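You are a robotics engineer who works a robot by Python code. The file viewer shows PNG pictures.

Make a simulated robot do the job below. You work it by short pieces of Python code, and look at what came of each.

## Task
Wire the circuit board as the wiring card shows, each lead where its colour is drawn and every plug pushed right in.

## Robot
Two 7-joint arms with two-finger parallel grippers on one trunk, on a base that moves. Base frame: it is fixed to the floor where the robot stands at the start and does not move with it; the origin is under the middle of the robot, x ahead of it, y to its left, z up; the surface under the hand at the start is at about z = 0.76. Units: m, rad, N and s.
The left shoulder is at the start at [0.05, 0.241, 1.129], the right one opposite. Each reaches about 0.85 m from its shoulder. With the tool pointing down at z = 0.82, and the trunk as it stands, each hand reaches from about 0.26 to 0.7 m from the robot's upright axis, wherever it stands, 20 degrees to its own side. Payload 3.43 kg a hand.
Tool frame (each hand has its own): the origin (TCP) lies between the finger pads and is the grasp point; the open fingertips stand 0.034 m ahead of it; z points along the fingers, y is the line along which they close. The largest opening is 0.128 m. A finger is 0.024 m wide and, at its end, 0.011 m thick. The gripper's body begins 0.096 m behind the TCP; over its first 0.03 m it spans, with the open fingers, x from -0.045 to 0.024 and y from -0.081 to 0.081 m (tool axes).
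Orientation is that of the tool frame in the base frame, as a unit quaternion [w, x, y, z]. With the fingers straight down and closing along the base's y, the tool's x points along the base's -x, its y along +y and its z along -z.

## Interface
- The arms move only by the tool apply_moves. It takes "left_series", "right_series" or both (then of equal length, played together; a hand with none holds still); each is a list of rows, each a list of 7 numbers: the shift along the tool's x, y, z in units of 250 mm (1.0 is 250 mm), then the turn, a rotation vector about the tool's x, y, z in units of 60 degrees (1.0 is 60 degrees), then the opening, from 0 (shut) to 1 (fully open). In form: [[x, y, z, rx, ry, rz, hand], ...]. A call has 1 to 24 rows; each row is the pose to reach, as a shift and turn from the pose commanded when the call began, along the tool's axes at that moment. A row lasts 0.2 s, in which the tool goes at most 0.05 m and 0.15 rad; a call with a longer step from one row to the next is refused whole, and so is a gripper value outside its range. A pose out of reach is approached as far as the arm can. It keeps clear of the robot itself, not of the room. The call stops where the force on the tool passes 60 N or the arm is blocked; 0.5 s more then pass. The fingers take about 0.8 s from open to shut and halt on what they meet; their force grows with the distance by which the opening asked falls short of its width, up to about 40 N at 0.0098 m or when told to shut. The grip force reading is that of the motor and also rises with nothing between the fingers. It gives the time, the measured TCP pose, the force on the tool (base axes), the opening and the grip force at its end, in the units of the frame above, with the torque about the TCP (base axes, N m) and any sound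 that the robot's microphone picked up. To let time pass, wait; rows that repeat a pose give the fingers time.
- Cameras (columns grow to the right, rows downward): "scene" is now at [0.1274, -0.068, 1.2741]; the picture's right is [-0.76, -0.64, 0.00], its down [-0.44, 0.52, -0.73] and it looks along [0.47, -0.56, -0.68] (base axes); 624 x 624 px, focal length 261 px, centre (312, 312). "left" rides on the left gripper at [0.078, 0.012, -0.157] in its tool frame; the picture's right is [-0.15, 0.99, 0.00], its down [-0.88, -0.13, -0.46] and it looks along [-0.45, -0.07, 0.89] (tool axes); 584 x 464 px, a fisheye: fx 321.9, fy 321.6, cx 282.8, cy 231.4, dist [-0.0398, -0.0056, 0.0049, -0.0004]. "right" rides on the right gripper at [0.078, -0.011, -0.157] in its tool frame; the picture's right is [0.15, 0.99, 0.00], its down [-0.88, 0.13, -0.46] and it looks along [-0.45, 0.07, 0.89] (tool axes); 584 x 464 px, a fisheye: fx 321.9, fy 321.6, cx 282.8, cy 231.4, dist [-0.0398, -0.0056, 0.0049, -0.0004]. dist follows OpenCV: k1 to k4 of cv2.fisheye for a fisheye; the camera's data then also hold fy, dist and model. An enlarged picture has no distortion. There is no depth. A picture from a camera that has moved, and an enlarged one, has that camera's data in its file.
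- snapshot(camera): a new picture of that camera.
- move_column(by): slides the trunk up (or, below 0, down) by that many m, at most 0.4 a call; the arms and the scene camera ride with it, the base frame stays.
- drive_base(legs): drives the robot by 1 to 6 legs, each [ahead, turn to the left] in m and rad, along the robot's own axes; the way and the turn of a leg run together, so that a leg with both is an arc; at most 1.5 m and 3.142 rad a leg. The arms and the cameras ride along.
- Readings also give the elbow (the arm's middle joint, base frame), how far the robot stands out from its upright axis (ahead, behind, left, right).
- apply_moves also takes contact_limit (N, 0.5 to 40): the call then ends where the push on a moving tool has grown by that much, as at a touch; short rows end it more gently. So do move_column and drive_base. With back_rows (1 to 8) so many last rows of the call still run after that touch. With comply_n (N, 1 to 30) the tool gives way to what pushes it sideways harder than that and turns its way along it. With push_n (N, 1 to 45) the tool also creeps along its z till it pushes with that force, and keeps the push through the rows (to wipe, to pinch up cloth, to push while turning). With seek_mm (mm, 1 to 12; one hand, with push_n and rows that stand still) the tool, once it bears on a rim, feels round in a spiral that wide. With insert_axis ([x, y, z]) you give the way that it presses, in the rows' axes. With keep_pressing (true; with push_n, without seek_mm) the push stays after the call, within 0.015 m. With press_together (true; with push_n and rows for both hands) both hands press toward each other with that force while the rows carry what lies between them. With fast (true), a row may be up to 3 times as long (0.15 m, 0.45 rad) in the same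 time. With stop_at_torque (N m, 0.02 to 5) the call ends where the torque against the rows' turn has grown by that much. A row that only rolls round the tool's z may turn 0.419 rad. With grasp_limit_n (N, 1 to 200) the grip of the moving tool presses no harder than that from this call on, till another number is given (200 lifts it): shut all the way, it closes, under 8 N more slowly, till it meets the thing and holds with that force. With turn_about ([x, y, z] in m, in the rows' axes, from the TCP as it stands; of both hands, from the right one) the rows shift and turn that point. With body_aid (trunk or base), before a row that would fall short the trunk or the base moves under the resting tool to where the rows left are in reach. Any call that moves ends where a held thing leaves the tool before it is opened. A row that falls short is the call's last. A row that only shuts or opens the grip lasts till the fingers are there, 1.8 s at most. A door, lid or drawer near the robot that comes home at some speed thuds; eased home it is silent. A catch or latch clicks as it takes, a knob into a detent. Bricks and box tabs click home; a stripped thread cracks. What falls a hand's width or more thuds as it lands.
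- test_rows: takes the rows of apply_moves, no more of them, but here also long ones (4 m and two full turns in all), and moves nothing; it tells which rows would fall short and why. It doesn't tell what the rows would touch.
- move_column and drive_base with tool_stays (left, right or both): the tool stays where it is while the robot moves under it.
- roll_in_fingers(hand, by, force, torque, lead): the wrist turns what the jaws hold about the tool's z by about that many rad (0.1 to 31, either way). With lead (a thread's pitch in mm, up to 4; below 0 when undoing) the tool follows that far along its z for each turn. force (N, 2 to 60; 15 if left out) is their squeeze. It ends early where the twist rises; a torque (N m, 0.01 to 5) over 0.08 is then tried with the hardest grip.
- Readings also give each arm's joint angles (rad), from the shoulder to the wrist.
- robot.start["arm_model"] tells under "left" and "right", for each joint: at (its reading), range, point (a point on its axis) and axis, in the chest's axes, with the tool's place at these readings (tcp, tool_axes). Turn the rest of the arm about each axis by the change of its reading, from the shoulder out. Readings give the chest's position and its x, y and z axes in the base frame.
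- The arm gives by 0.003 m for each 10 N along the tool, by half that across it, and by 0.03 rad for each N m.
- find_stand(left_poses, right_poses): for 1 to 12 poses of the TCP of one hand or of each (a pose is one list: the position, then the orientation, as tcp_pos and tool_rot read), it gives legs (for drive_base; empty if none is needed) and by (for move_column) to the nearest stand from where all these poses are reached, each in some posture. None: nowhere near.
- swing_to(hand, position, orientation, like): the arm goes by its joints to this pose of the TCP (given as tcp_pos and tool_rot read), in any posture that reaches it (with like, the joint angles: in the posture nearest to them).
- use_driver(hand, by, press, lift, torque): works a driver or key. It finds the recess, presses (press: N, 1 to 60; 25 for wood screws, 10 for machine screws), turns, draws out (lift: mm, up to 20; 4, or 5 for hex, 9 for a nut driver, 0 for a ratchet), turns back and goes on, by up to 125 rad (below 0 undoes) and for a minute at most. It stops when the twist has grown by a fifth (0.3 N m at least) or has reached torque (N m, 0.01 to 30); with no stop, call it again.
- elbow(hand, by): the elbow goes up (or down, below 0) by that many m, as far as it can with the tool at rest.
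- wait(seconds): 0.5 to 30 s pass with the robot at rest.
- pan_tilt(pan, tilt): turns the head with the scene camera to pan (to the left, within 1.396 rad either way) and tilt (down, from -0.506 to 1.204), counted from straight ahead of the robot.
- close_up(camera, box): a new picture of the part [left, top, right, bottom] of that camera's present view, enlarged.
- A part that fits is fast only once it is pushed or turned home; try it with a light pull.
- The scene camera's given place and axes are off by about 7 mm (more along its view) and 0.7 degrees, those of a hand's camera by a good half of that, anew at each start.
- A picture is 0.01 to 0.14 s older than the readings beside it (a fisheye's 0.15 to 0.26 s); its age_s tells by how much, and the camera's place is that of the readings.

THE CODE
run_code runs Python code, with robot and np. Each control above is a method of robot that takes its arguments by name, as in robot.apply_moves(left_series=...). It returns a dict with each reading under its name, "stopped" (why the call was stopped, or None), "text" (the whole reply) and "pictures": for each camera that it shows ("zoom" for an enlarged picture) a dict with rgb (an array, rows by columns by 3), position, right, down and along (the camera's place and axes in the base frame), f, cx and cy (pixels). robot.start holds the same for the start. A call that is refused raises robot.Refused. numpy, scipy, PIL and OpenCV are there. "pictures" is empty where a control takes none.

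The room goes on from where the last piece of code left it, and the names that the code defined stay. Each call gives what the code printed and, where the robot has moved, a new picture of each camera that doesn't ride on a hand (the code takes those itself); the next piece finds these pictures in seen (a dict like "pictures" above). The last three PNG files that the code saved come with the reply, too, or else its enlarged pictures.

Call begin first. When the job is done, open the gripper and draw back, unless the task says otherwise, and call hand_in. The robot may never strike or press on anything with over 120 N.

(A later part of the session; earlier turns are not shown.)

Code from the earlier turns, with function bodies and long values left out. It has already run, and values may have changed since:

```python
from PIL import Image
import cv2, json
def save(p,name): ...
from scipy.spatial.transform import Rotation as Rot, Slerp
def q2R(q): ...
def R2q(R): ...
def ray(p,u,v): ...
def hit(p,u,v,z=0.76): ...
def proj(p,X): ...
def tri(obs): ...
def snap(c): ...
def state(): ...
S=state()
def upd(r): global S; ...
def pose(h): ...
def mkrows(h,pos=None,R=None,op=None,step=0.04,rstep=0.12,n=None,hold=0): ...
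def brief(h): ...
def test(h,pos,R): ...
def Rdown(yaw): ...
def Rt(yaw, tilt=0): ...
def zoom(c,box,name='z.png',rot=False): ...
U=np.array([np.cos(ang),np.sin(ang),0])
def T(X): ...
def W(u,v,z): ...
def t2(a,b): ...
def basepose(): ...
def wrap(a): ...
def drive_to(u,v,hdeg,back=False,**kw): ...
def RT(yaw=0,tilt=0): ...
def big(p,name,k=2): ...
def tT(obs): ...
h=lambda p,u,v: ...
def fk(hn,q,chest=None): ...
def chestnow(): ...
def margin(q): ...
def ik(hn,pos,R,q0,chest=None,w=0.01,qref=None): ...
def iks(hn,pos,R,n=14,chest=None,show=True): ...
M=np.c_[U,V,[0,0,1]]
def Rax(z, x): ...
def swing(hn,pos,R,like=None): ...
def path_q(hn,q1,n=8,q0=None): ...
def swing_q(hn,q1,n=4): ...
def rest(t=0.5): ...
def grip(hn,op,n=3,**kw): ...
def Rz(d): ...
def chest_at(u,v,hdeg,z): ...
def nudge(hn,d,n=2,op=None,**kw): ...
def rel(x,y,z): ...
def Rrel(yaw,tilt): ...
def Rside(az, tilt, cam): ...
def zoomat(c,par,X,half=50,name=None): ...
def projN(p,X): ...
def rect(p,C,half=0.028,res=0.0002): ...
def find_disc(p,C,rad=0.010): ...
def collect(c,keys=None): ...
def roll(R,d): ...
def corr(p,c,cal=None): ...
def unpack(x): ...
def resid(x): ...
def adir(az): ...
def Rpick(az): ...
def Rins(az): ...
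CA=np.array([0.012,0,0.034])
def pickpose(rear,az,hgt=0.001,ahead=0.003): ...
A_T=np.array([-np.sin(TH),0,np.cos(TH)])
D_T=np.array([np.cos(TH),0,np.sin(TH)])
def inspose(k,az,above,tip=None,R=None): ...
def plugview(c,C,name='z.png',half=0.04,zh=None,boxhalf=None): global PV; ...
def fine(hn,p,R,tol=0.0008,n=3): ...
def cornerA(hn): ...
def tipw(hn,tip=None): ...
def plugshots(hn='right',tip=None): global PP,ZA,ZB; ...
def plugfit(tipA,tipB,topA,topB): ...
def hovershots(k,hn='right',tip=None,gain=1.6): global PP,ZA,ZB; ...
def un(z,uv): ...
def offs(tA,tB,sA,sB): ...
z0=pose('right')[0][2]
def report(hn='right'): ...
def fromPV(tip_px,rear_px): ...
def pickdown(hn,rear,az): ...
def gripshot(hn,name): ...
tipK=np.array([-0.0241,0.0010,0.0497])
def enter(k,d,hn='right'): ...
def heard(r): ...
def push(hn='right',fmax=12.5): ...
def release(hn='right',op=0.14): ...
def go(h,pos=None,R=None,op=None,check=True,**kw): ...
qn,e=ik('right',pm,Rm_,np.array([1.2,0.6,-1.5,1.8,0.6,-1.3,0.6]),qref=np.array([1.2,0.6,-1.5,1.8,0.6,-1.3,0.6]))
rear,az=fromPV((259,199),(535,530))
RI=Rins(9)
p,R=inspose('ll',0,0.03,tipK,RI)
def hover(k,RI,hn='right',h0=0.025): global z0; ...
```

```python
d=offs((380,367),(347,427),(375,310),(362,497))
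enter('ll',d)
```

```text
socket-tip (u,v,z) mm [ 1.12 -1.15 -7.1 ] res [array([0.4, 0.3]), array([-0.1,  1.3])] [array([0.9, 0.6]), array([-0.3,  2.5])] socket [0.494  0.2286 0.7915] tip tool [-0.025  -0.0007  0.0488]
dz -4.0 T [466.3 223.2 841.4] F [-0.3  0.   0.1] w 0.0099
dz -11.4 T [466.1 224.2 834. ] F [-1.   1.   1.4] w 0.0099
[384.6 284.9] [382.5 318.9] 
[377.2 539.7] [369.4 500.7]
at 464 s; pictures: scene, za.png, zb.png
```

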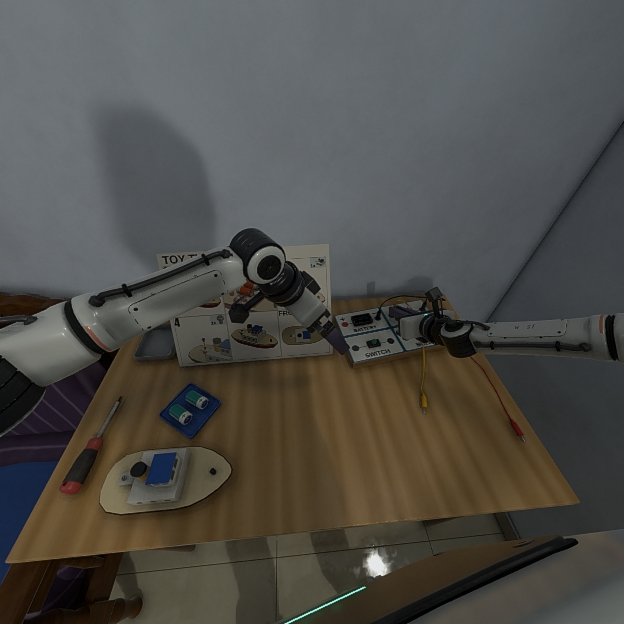

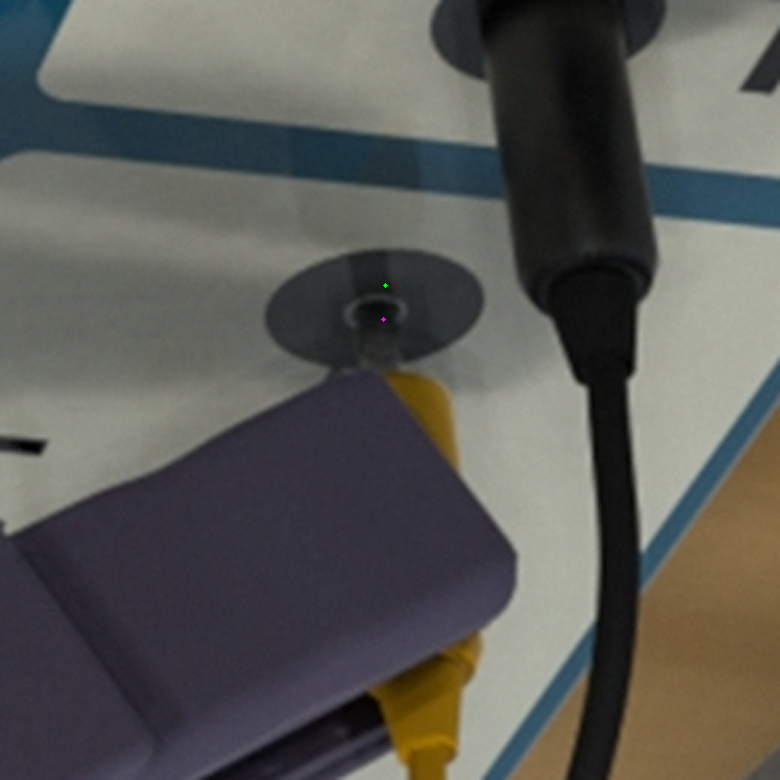

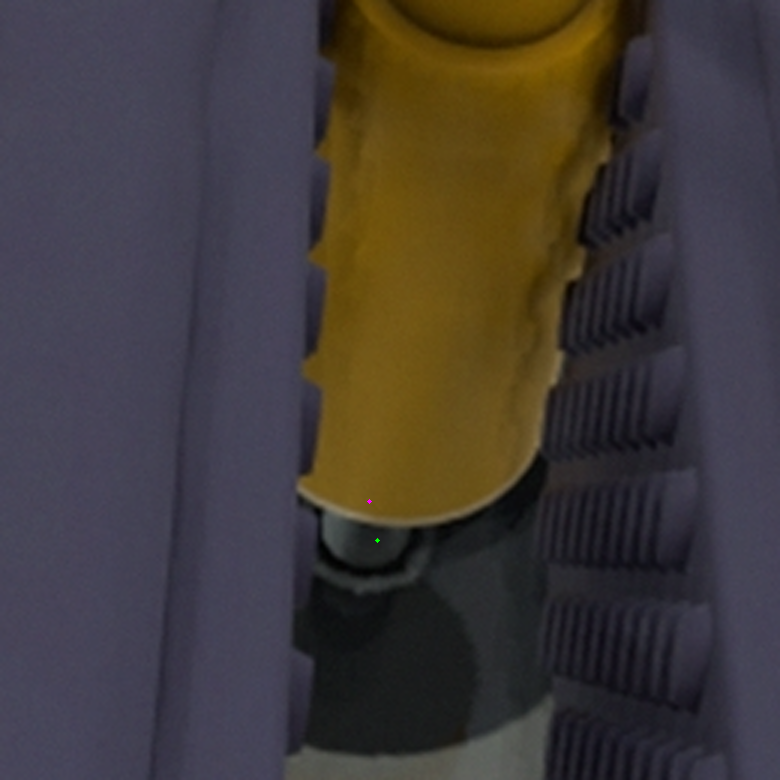

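```python
ok=push()
if ok: release()
hovershots('ll',tip=tipK); save(snap('right'),'r.png')
if ok:
    p,R=pose('right'); go('right',p-0.03*U+[0,0,0.07],step=0.02,quiet=True)
    go('left',W(0.27,0.58,0.98),RT(-60,30),quiet=True); rest()
    L7=corr(snap('left'),'left'); save(L7,'l.png')
```

```text
dz -16.0 T [465.7 224.4 829.4] F [-2.   1.4  1.7] w 0.0099
dz -15.6 T [466.5 224.4 829.8] F [-3.1  1.3  3.4] w 0.0099
dz -17.9 T [465.9 223.2 827.5] F [-4.3  1.7  6.4] w 0.0099
dz -21.0 T [466.1 224.3 824.4] F [-4.2  1.1  6. ] w 0.0099
['heard: snap']
dz -23.6 T [465.5 224.9 821.8] F [-4.7  0.3  8.7] w 0.0099
dz -23.9 T [465.7 224.9 821.5] F [-5.7 -0.  13.6] w 0.0099
dz -23.8 T [466.  224.8 821.6] F [-2.8  1.5  7.3] w 0.0099
right pos [ 0.6724 -0.7     0.8217] q [0.048, 0.866, -0.089, 0.49] F [-0.3, -0.5, 0.2] w 0.0178 g 0.0 t 476.3
[ -7.  432.9] [381.6 318.2] 
[ 356.9 1003.6] [371.5 495.1]
at 483 s; pictures: scene, zb.png, r.png, l.png
```

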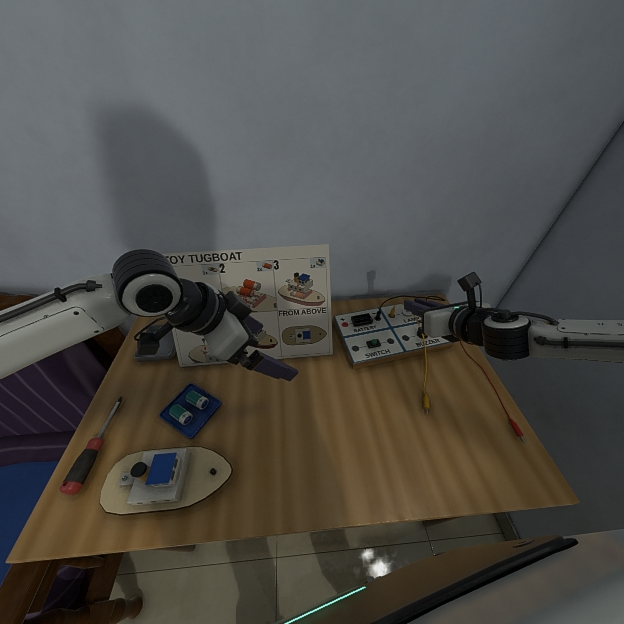

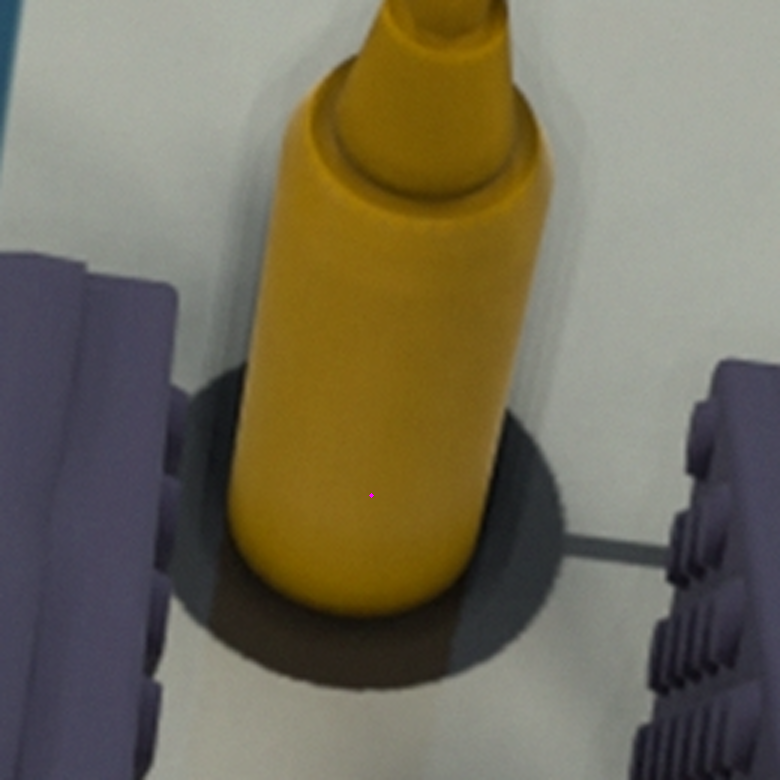

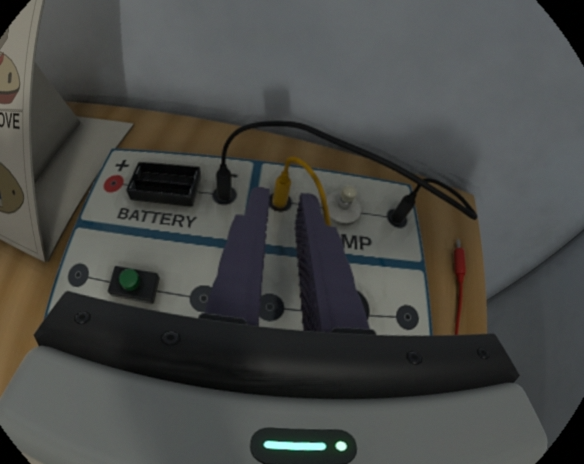

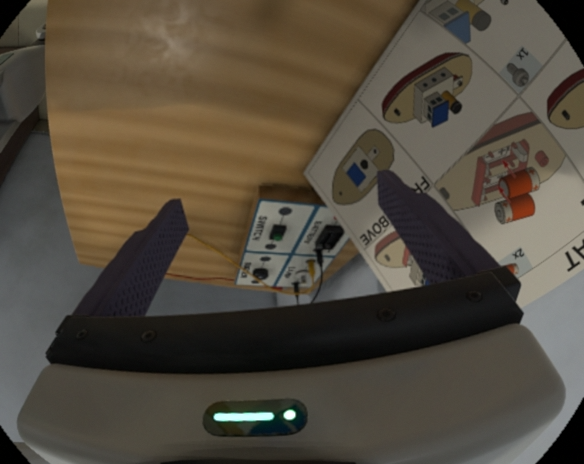

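```python
Ps=snap('scene')
t=hit(Ps,427.5,414,0.766); r_=hit(Ps,426,396,0.766); dd=M.T@(t-r_); az=np.degrees(np.arctan2(dd[1],dd[0])); print(T(t),T(r_),az)
rear=t-0.0425*adir(az)
p,R=pickpose(rear,az,0.09)
go('right',W(0.33,0.20,0.95),step=0.02,quiet=True)
go('right',p,R,op=0.3,step=0.025,rstep=0.1); rest(); print(S['right_joint angles'])
save(snap('right'),'r.png')
Z=plugview('right',rear+adir(az)*0.015)
```

```text
[0.1876 0.2226 0.766 ] [0.2316 0.2087 0.766 ] 162.52444775764587
right pos [ 0.448  -0.6308  0.8846] q [-0.091, 0.908, -0.316, -0.261] F [0.0, 0.2, 0.7] w 0.0391 g 0.0 t 488.4
[1.246, 1.143, -1.592, 1.44, 1.881, -1.628, -2.356]
at 489 s; pictures: scene, r.png, z.png
```

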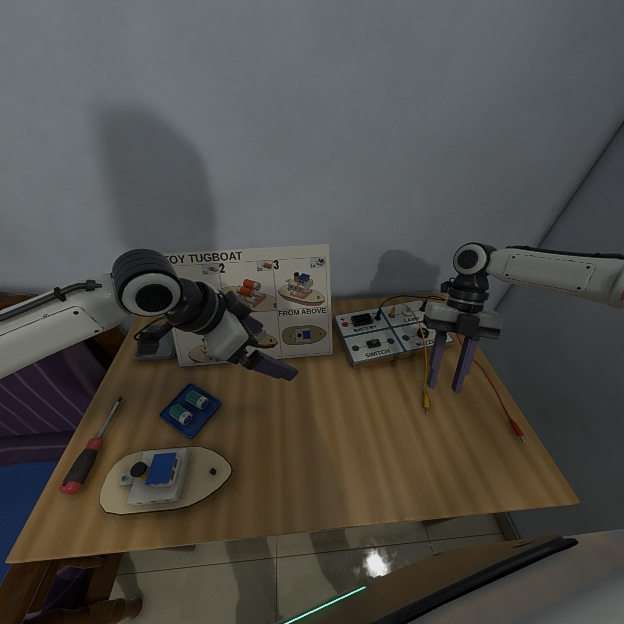

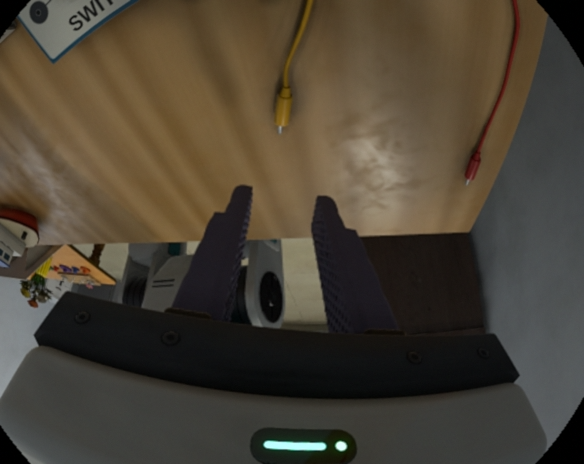

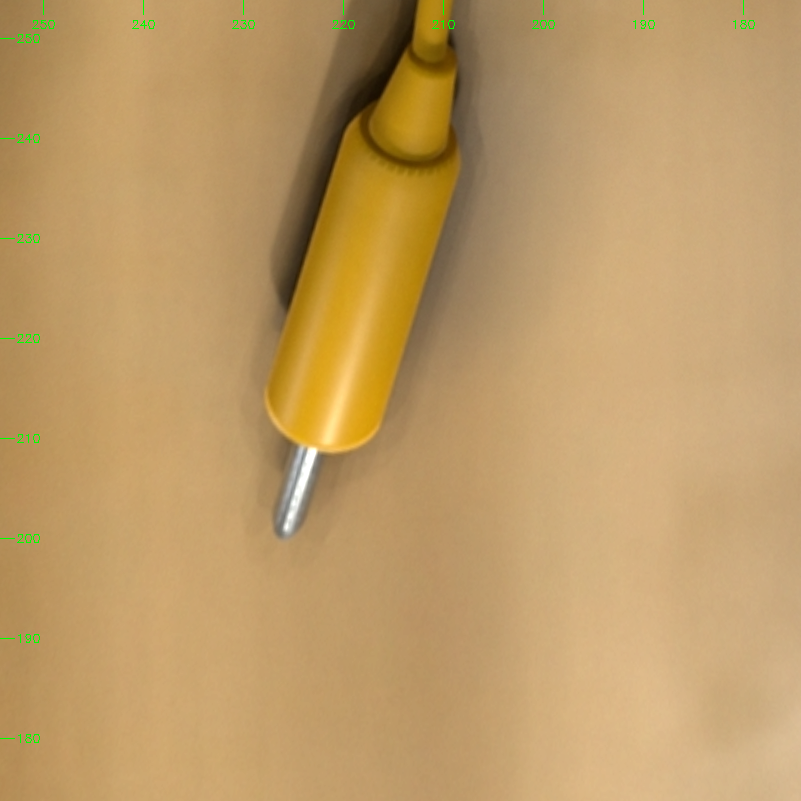

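```python
rear,az=fromPV((283,538),(406,133))
pickdown('right',rear,az)
grip('right',0.0)
p,R=pose('right'); go('right',p+[0,0,0.04]+0.02*U,step=0.012,quiet=True); rest(); gripshot('right','z2.png')
go('right',W(0.30,0.23,0.88),step=0.015,quiet=True)
RI=Rins(6)
go('right',W(0.35,0.25,0.90),RI,step=0.02,rstep=0.09); rest(); print(S['right_joint angles'])
save(snap('right'),'r.png')
```

```text
rear [0.2405 0.2137 0.766 ] az 163.1 len 0.0423
STOPPED: stopped in row 11 (right hand): the force on the tool changed by as much as was asked; the commanded pose now lies on the row's line, as far along as the tool got
[0.2386 0.214  0.762 ] [-0.32, 0.6, -0.11] [1.108, 0.969, -1.635, 1.171, 1.859, -1.497, -2.499]
right pos [ 0.4626 -0.6341  0.7971] q [-0.086, 0.908, -0.313, -0.264] F [-0.1, -0.2, 1.8] w 0.01 g 40.3 t 496.0
right pos [ 0.5725 -0.635   0.899 ] q [0.057, 0.868, -0.113, 0.48] F [0.8, -0.2, 0.1] w 0.0099 g 40.1 t 502.8
[0.911, 1.377, -1.648, 2.138, -0.218, -0.864, -1.33]
at 503 s; pictures: scene, z.png, z2.png, r.png
```

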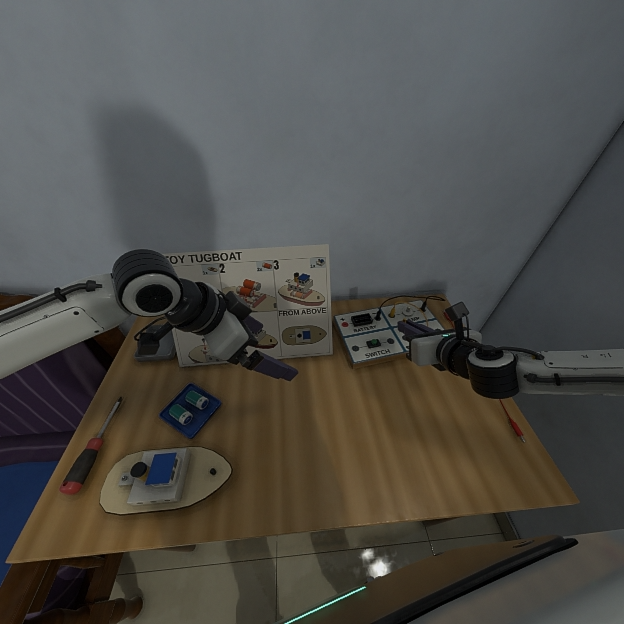

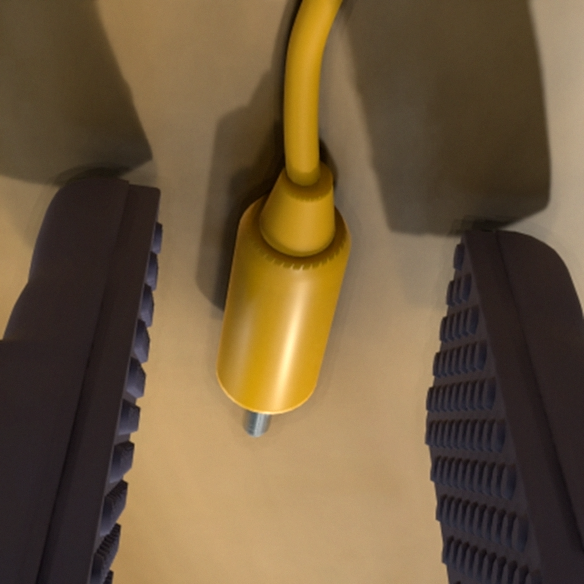

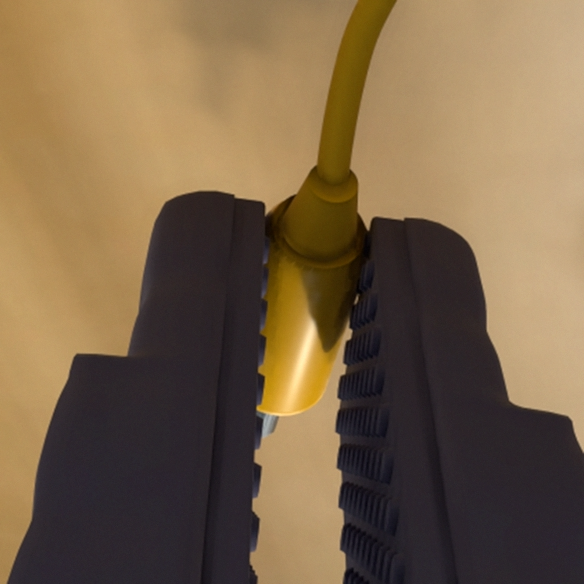

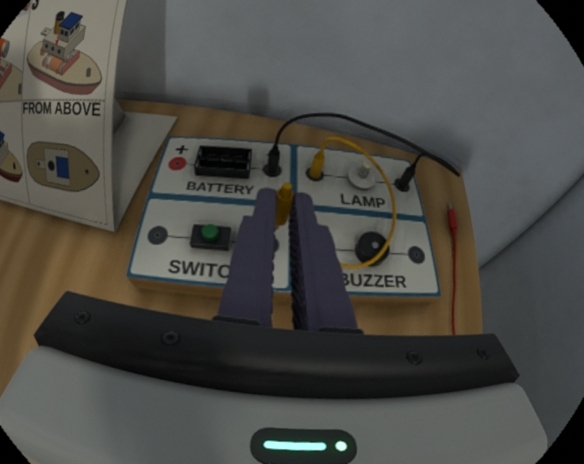

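```python
go('left',W(0.29,0.49,0.94),RT(-70,38),quiet=True); rest()
plugshots('right',tipK)
L7=snap('left'); Z=zoomat('left',L7,tipw('right',tipK)+[0,0,0.02],90,'z.png')
```

```text
0 [265.5 187.9]
0.014 [272.1 242.4]
0.042 [285.9 355.9]
0 [274.5 400.3]
0.014 [286.5 338.3]
0.042 [314.7 191.7]
at 506 s; pictures: scene, za.png, zb.png, z.png
```

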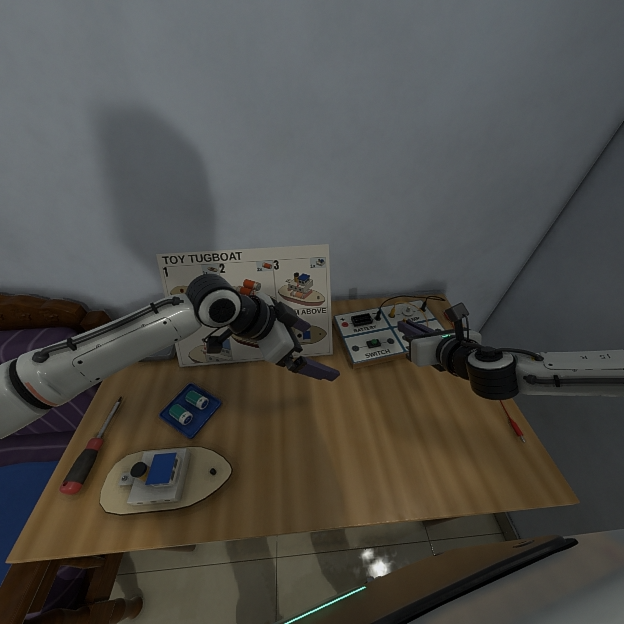

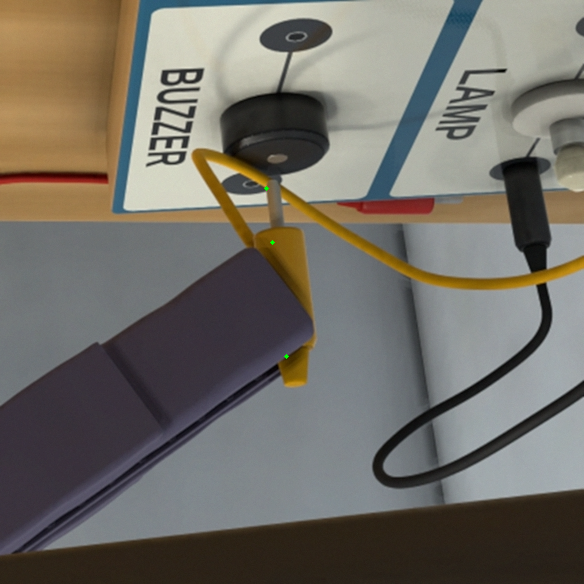

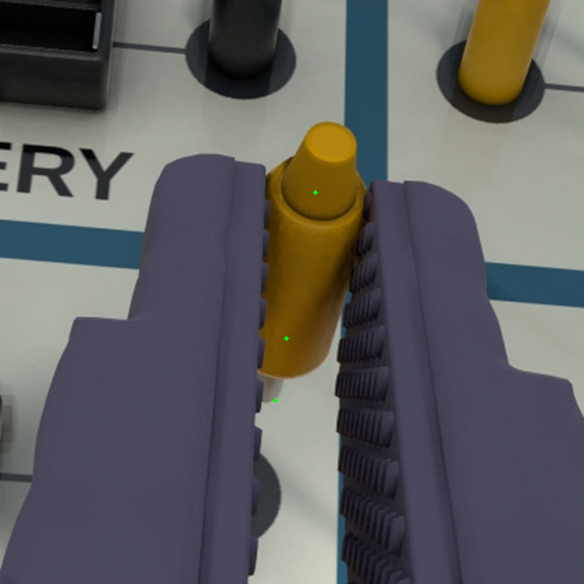

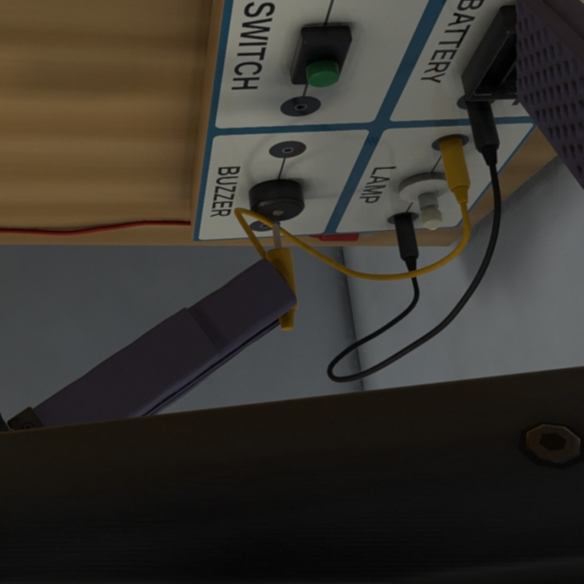

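```python
print(S['right_ft_force'])
go('right',W(0.36,0.23,0.92),Rins(50),step=0.015,rstep=0.08); rest(1.0); print(S['right_mean force'])
L7=snap('left'); Z=zoomat('left',L7,tipw('right',tipK)+[0,0,0.02],60,'z.png')
save(snap('right'),'r.png')
```

```text
[0.5, -0.2, 0.0]
right pos [ 0.5755 -0.6583  0.9191] q [-0.124, 0.848, 0.221, 0.465] F [0.3, -0.2, 0.3] w 0.0096 g 40.3 t 509.4
[0.08, 0.27, -0.24]
at 510 s; pictures: scene, z.png, r.png
```

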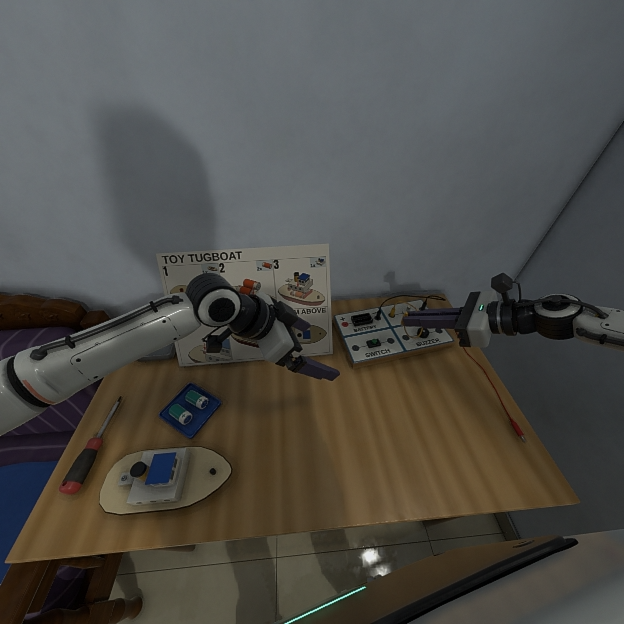

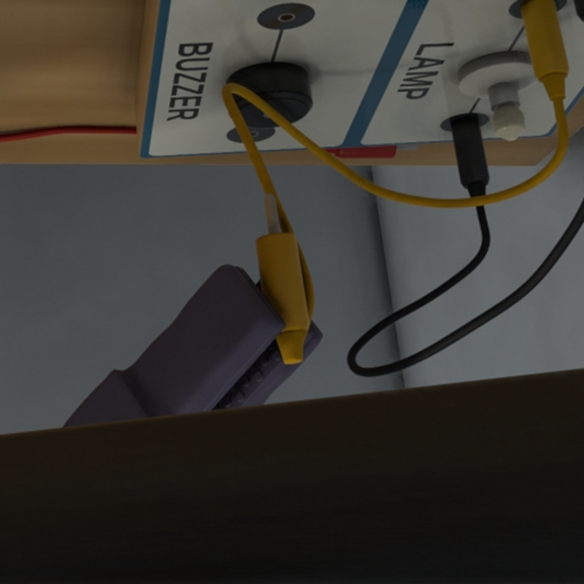

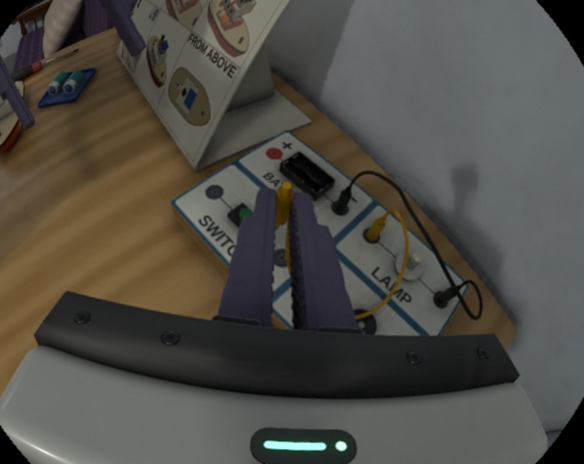

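```python
go('right',W(0.35,0.25,0.90),Rins(6),step=0.015,rstep=0.08,quiet=True)
go('right',W(0.29,0.23,0.88),Rpick(163),step=0.015,rstep=0.08,quiet=True); rest()
gripshot('right','z.png')
go('right',W(0.26,0.22,0.86),step=0.008,contact_limit=3,quiet=True); rest(1.0); print(S['right_mean force'],S['right_width'])
gripshot('right','z2.png')
L7=snap('left'); Z=zoomat('left',L7,W(0.37,0.22,0.83),140,'l.png')
```

```text
[-0.2, -0.37, -0.05] 0.0098
at 521 s; pictures: scene, z.png, z2.png, l.png
```

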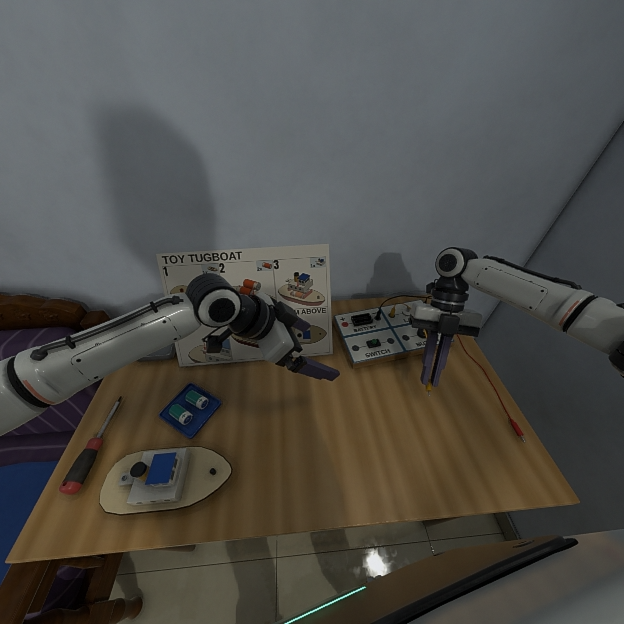

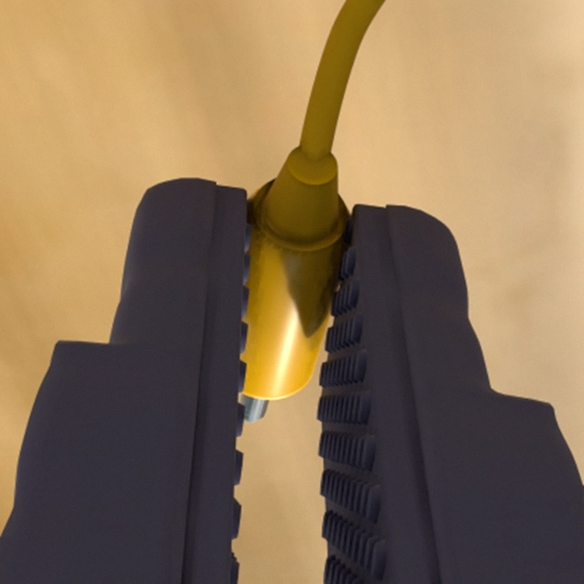

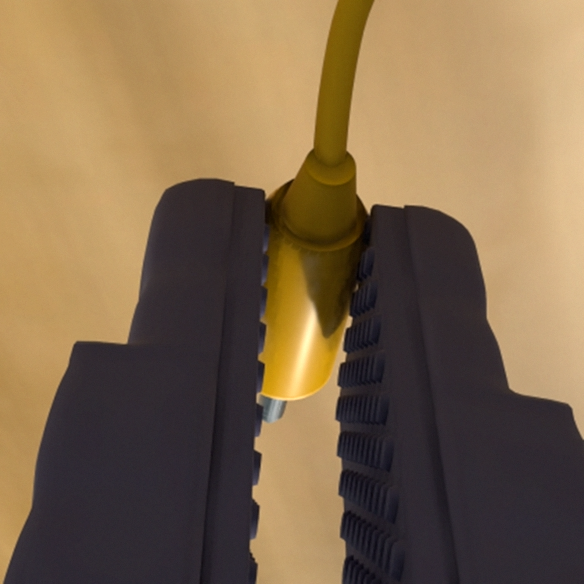

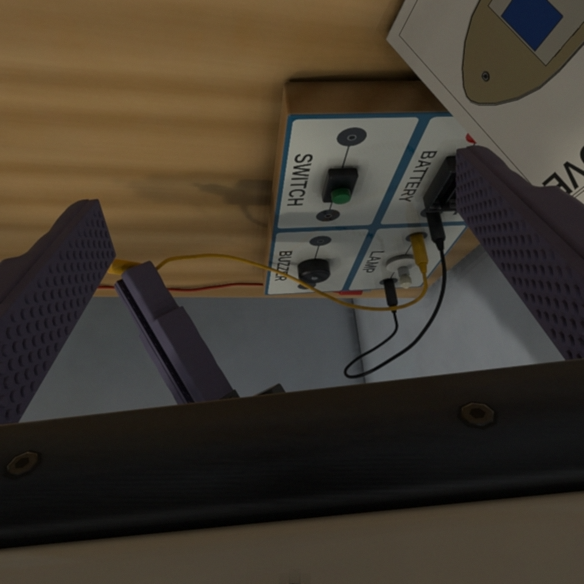

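```python
p0,R0_=pose('right'); C0=p0+R0_@(CA-0.005*D_T); ax=R0_@A_T
outs=[]
for a in [45,0,-45,0]:
    Rr=Rot.from_rotvec(ax*np.radians(a)).as_matrix()@R0_; pp=C0+[0,0,0.01]+0.01*U-Rr@(CA-0.005*D_T)
    try: go('right',pp,Rr,step=0.015,rstep=0.1,quiet=True)
    except RuntimeError as e: print(a,e); continue
    rest(); z=zoomat('right',snap('right'),pose('right')[0]+pose('right')[1]@np.array([0.015,0,0.03]),60)
    outs.append(cv2.resize(z['rgb'],(400,400)))
    z=zoomat('left',snap('left'),C0+0.03*U,60); outs.append(cv2.resize(z['rgb'],(400,400)))
    print(a,S['right_joint angles'])
Image.fromarray(np.vstack([np.hstack(outs[0::2]),np.hstack(outs[1::2])])).save('z.png')
```

```text
45 [1.257, 0.45, -1.833, 0.733, 1.639, -2.012, -2.093]
0 [1.234, 0.993, -1.58, 1.234, 1.855, -1.649, -2.421]
-45 right hand would fall short: row 8 (row 8: joint 7 at its end (1 is at the shoulder); short by 0.003 m and 0.087 rad; another posture of the arm reaches the last pose; with body_aid the robot looks for a place from which the rows are in reach)
0 [1.229, 1.004, -1.574, 1.237, 1.862, -1.644, -2.423]
at 527 s; pictures: scene, z.png
```

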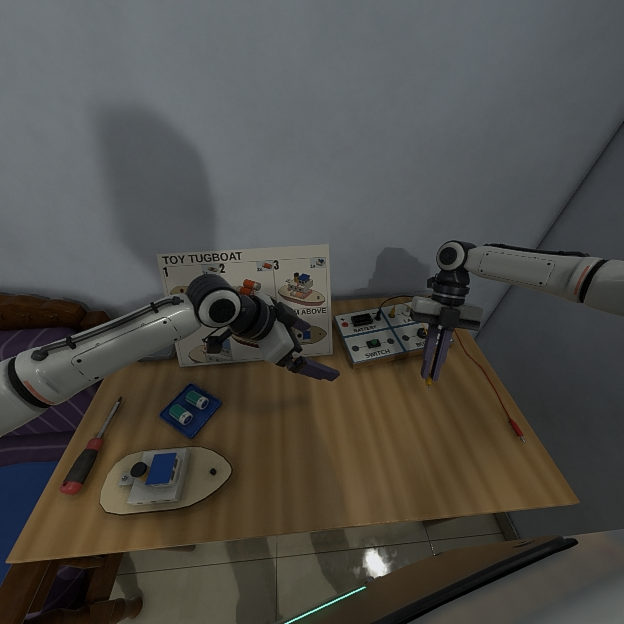

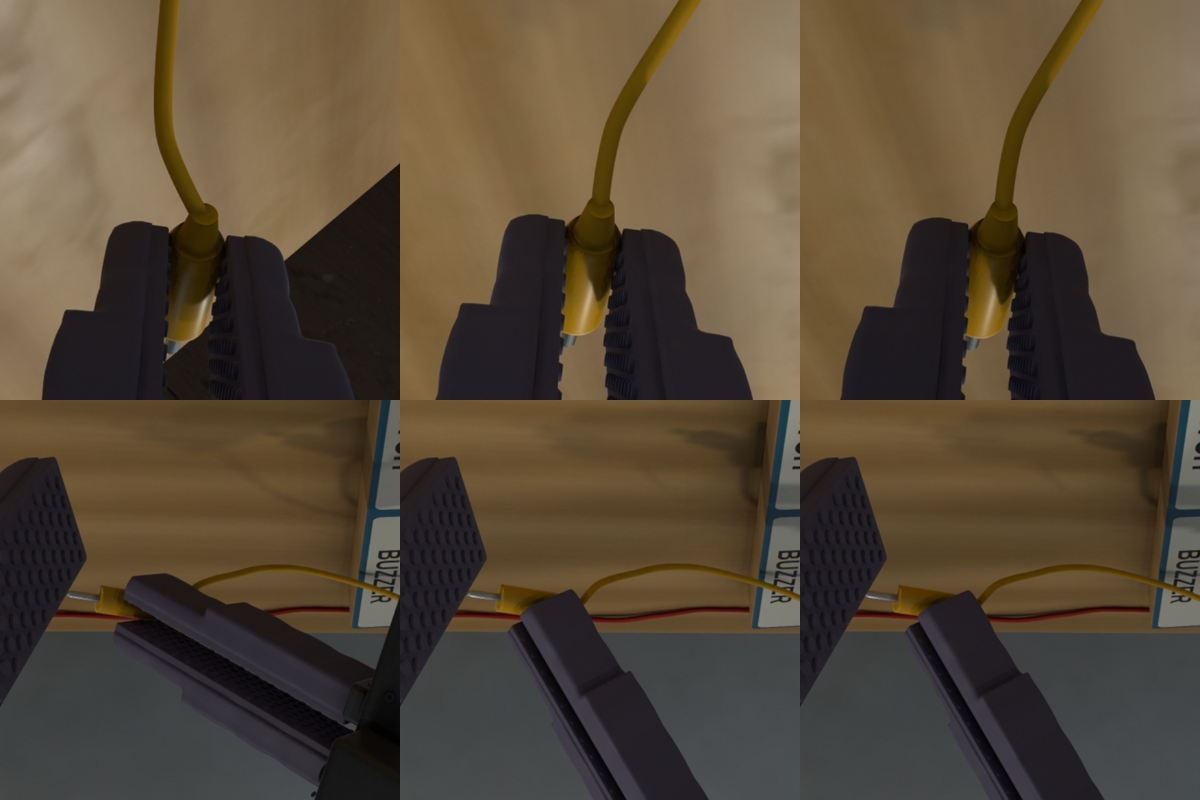

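```python
REAR_T=CA-0.005*D_T
outs=[]
def look2():
    rest(); C=pose('right')[0]+pose('right')[1]@REAR_T
    z=zoomat('right',snap('right'),C,70); outs.append(cv2.resize(z['rgb'],(400,400)))
    z=zoomat('left',snap('left'),C+0.03*U,70); outs.append(cv2.resize(z['rgb'],(400,400)))
go('left',W(0.30,0.52,0.96),RT(-80,38),quiet=True)
C0=W(0.285,0.23,0.845)
for a in [-17,-60,20,70]:
    Rr=Rins(a)
    try: go('right',C0-Rr@REAR_T,Rr,step=0.015,rstep=0.08,quiet=True)
    except RuntimeError as e: print(a,e); continue
    look2(); print(a,S['right_joint angles'],S['right_mean force'])
Image.fromarray(np.vstack([np.hstack(outs[0::2]),np.hstack(outs[1::2])])).save('z.png')
```

```text
-17 [0.867, 1.143, -1.902, 2.241, -0.281, -1.571, -0.988] [0.18, 0.06, -0.18]
-60 [1.18, 0.635, -1.981, 1.852, 0.606, -2.012, -0.449] [-0.12, 0.21, 0.25]
20 [1.073, 1.553, -2.164, 2.133, -0.918, -0.688, -0.894] [-0.1, -0.07, -0.46]
70 [1.581, 1.457, -2.525, 1.538, -2.88, -0.723, 0.738] [-0.25, 0.06, -0.23]
at 544 s; pictures: scene, z.png
```

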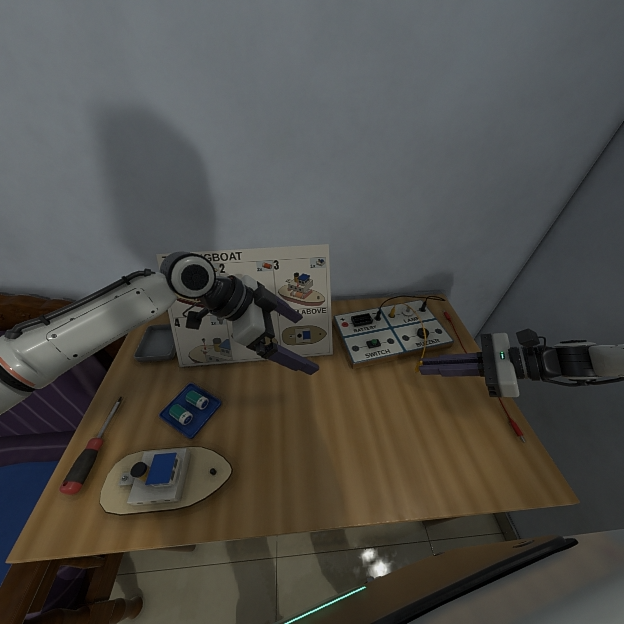

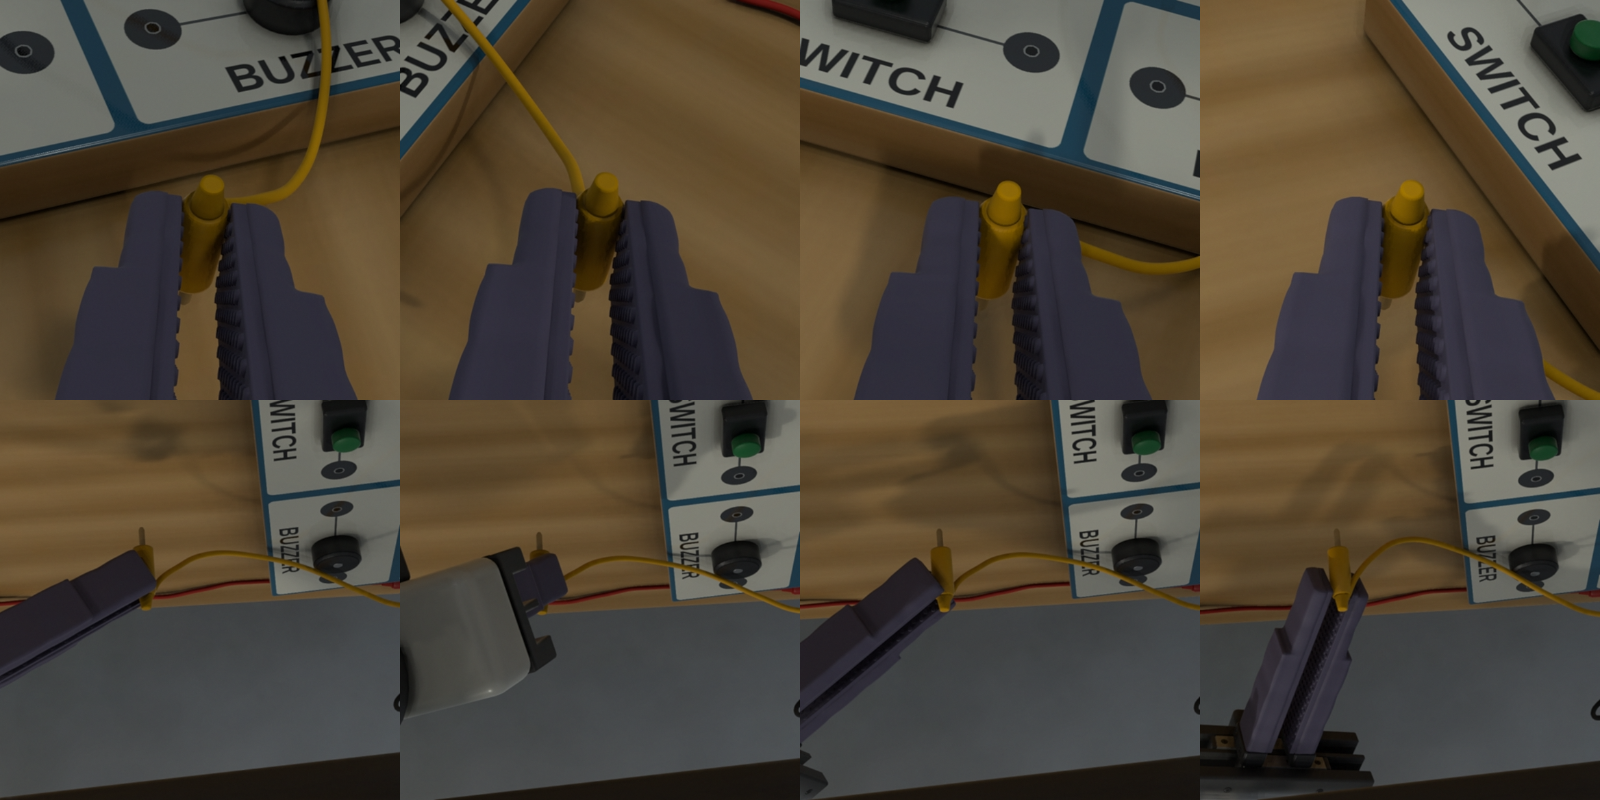

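```python
for a in [45,20,-17]:
    Rr=Rins(a); go('right',C0-Rr@REAR_T,Rr,step=0.015,rstep=0.08,quiet=True); print(S['right_joint angles'])
Rr=Rpick(160); go('right',W(0.262,0.225,0.82)-Rr@REAR_T,Rr,step=0.015,rstep=0.08,quiet=True); print(S['right_joint angles'])
def laydown(rear_uv,az,rolld):
    Rr=Rot.from_rotvec(adir(az)*np.radians(rolld)).as_matrix()@Rpick(az)
    go('right',W(*rear_uv,0.795)-Rr@REAR_T,Rr,step=0.015,rstep=0.08,quiet=True); rest(); print(S['right_joint angles'])
    nudge('right',[0,0,-0.034],n=17,contact_limit=2.5); rest(); print('plug rear',T(pose('right')[0]+pose('right')[1]@REAR_T))
    nudge('right',[0,0,0.004],n=2)
    grip('right',0.15)
    p,R=pose('right'); go('right',p-0.03*R[:,2]+[0,0,0.02],step=0.01,quiet=True)
    p,R=pickpose(W(*rear_uv,0),az,0.07); go('right',p,R,op=0.3,step=0.025,quiet=True); rest()
    plugview('right',W(*rear_uv,0.766)+adir(az)*0.01,half=0.05)
laydown((0.258,0.225),160,42)
save(snap('right'),'r.png')
```

```text
[1.255, 1.613, -2.227, 1.845, -2.3, -0.389, 0.258]
[1.232, 1.541, -2.332, 2.122, -0.932, -0.698, -0.871]
[0.977, 1.121, -2.023, 2.25, -0.251, -1.599, -0.949]
[1.269, 0.983, -1.705, 1.192, 1.939, -1.559, -2.433]
[1.21, 0.393, -1.939, 0.576, 1.758, -1.902, -2.175]
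STOPPED: stopped in row 12 (right hand): the force on the tool changed by as much as was asked; the commanded pose now lies on the row's line, as far along as the tool got
plug rear [0.2572 0.2252 0.7771]
right pos [ 0.4949 -0.6158  0.8028] q [0.232, 0.807, -0.404, -0.363] F [0.5, 0.6, 0.0] w 0.019 g 0.0 t 562.1
at 567 s; pictures: scene, z.png, r.png
```

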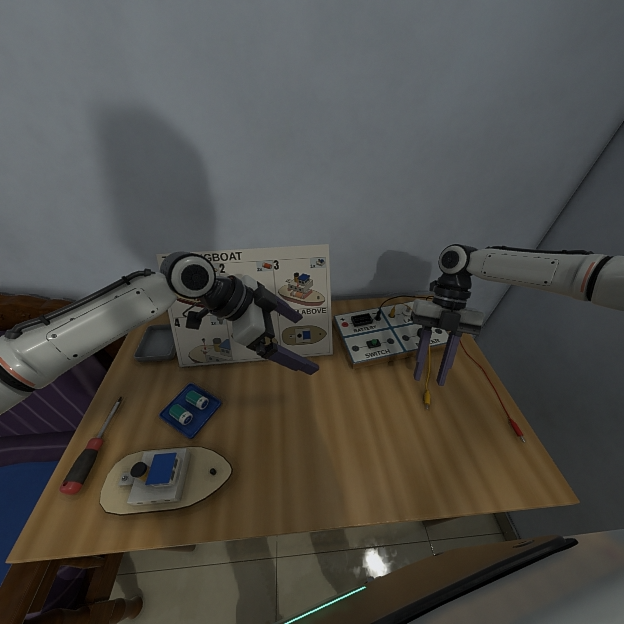

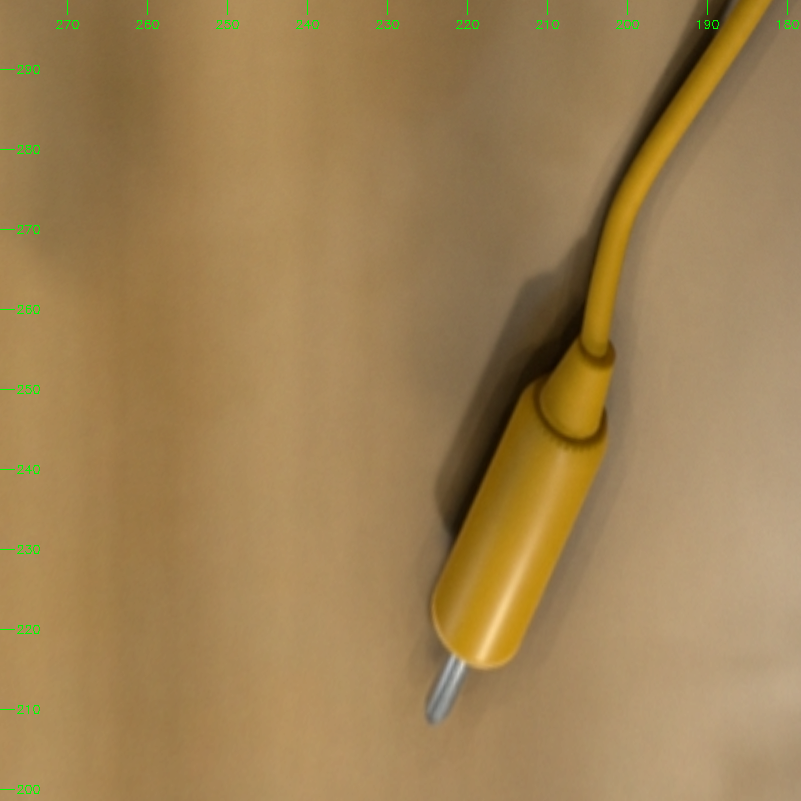

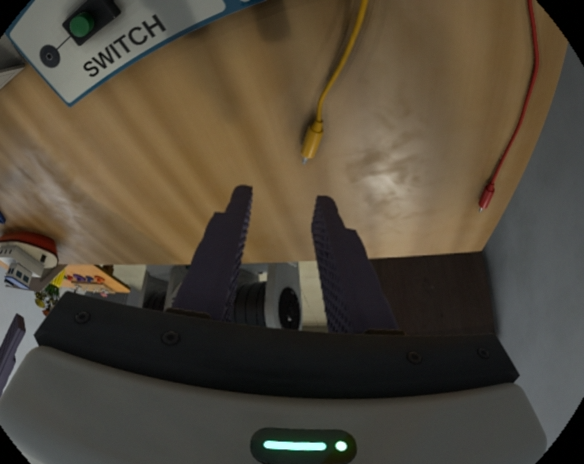

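```python
rear,az=fromPV((433,723),(573,408))
pickdown('right',rear,az)
grip('right',0.0)
p,R=pose('right'); go('right',p+[0,0,0.06]+0.02*U,step=0.012,quiet=True); rest(); gripshot('right','z2.png')
C=pose('right')[0]+pose('right')[1]@REAR_T
z=zoomat('left',snap('left'),C+0.03*U,70,'l.png')
```

```text
rear [0.2476 0.2068 0.766 ] az 156.0 len 0.0431
STOPPED: stopped in row 11 (right hand): the force on the tool changed by as much as was asked; the commanded pose now lies on the row's line, as far along as the tool got
[0.2424 0.2092 0.7619] [-0.29, -0.26, 0.08] [1.173, 0.997, -1.752, 1.155, 1.976, -1.428, -2.47]
right pos [ 0.4635 -0.6404  0.797 ] q [-0.104, 0.89, -0.365, -0.254] F [-0.1, 0.1, 0.3] w 0.01 g 40.0 t 577.2
at 579 s; pictures: scene, z.png, z2.png, l.png
```

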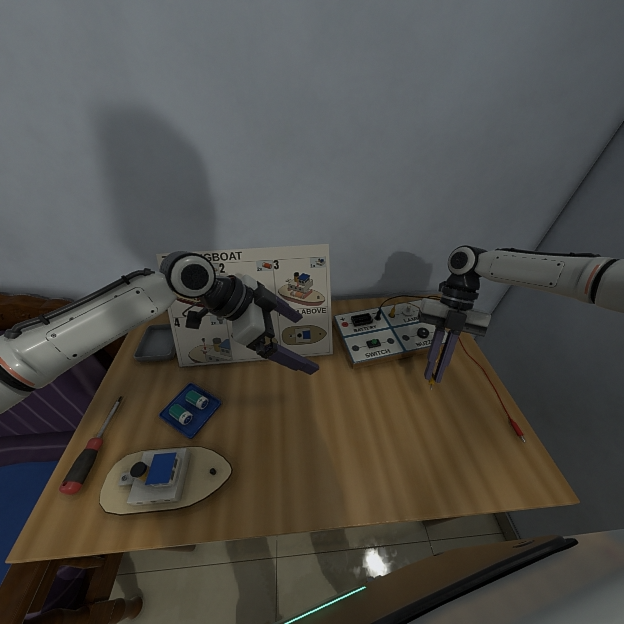

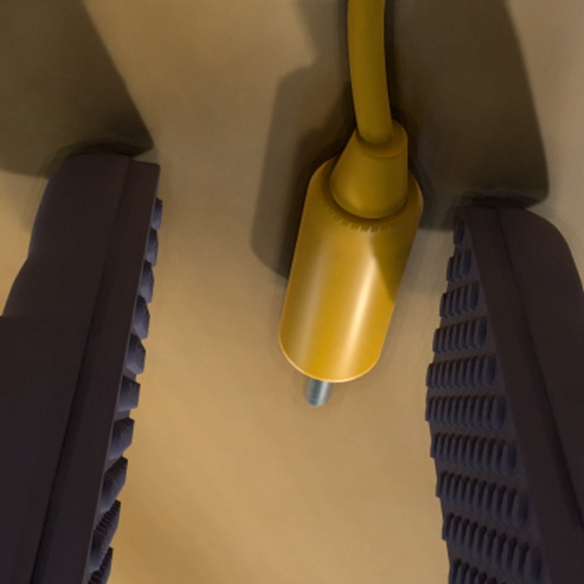

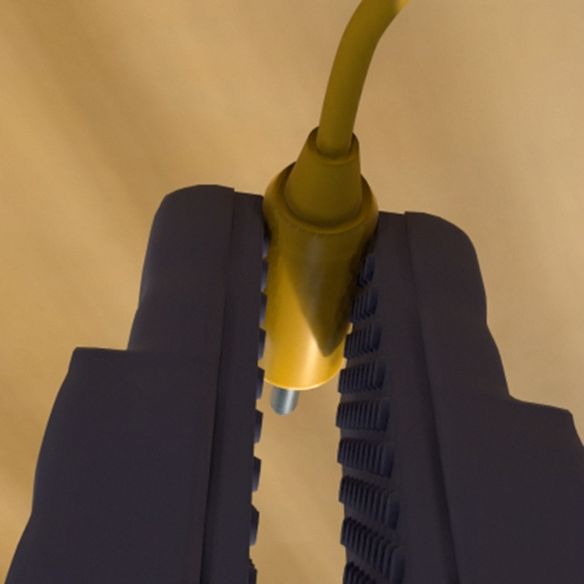

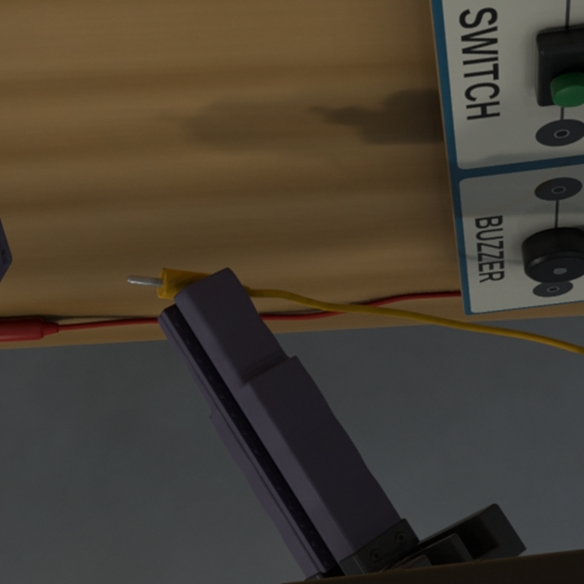

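```python
outs=[]
C0=W(0.295,0.225,0.85)
for Rr,C in [(Rins(-15),C0),(Rins(6),W(0.33,0.24,0.87)),(Rins(6),W(0.385,0.258,0.865))]:
    go('right',C-Rr@REAR_T,Rr,step=0.012,rstep=0.08,quiet=True); look2(); print(S['right_joint angles'])
Image.fromarray(np.vstack([np.hstack(outs[0::2]),np.hstack(outs[1::2])])).save('z.png')
save(snap('right'),'r.png')
```

```text
[0.956, 1.192, -1.972, 2.246, -0.276, -1.494, -0.988]
[1.047, 1.412, -1.981, 2.201, -0.45, -0.956, -1.133]
[1.141, 1.276, -1.965, 2.054, -0.293, -0.906, -1.185]
at 588 s; pictures: scene, z.png, r.png
```

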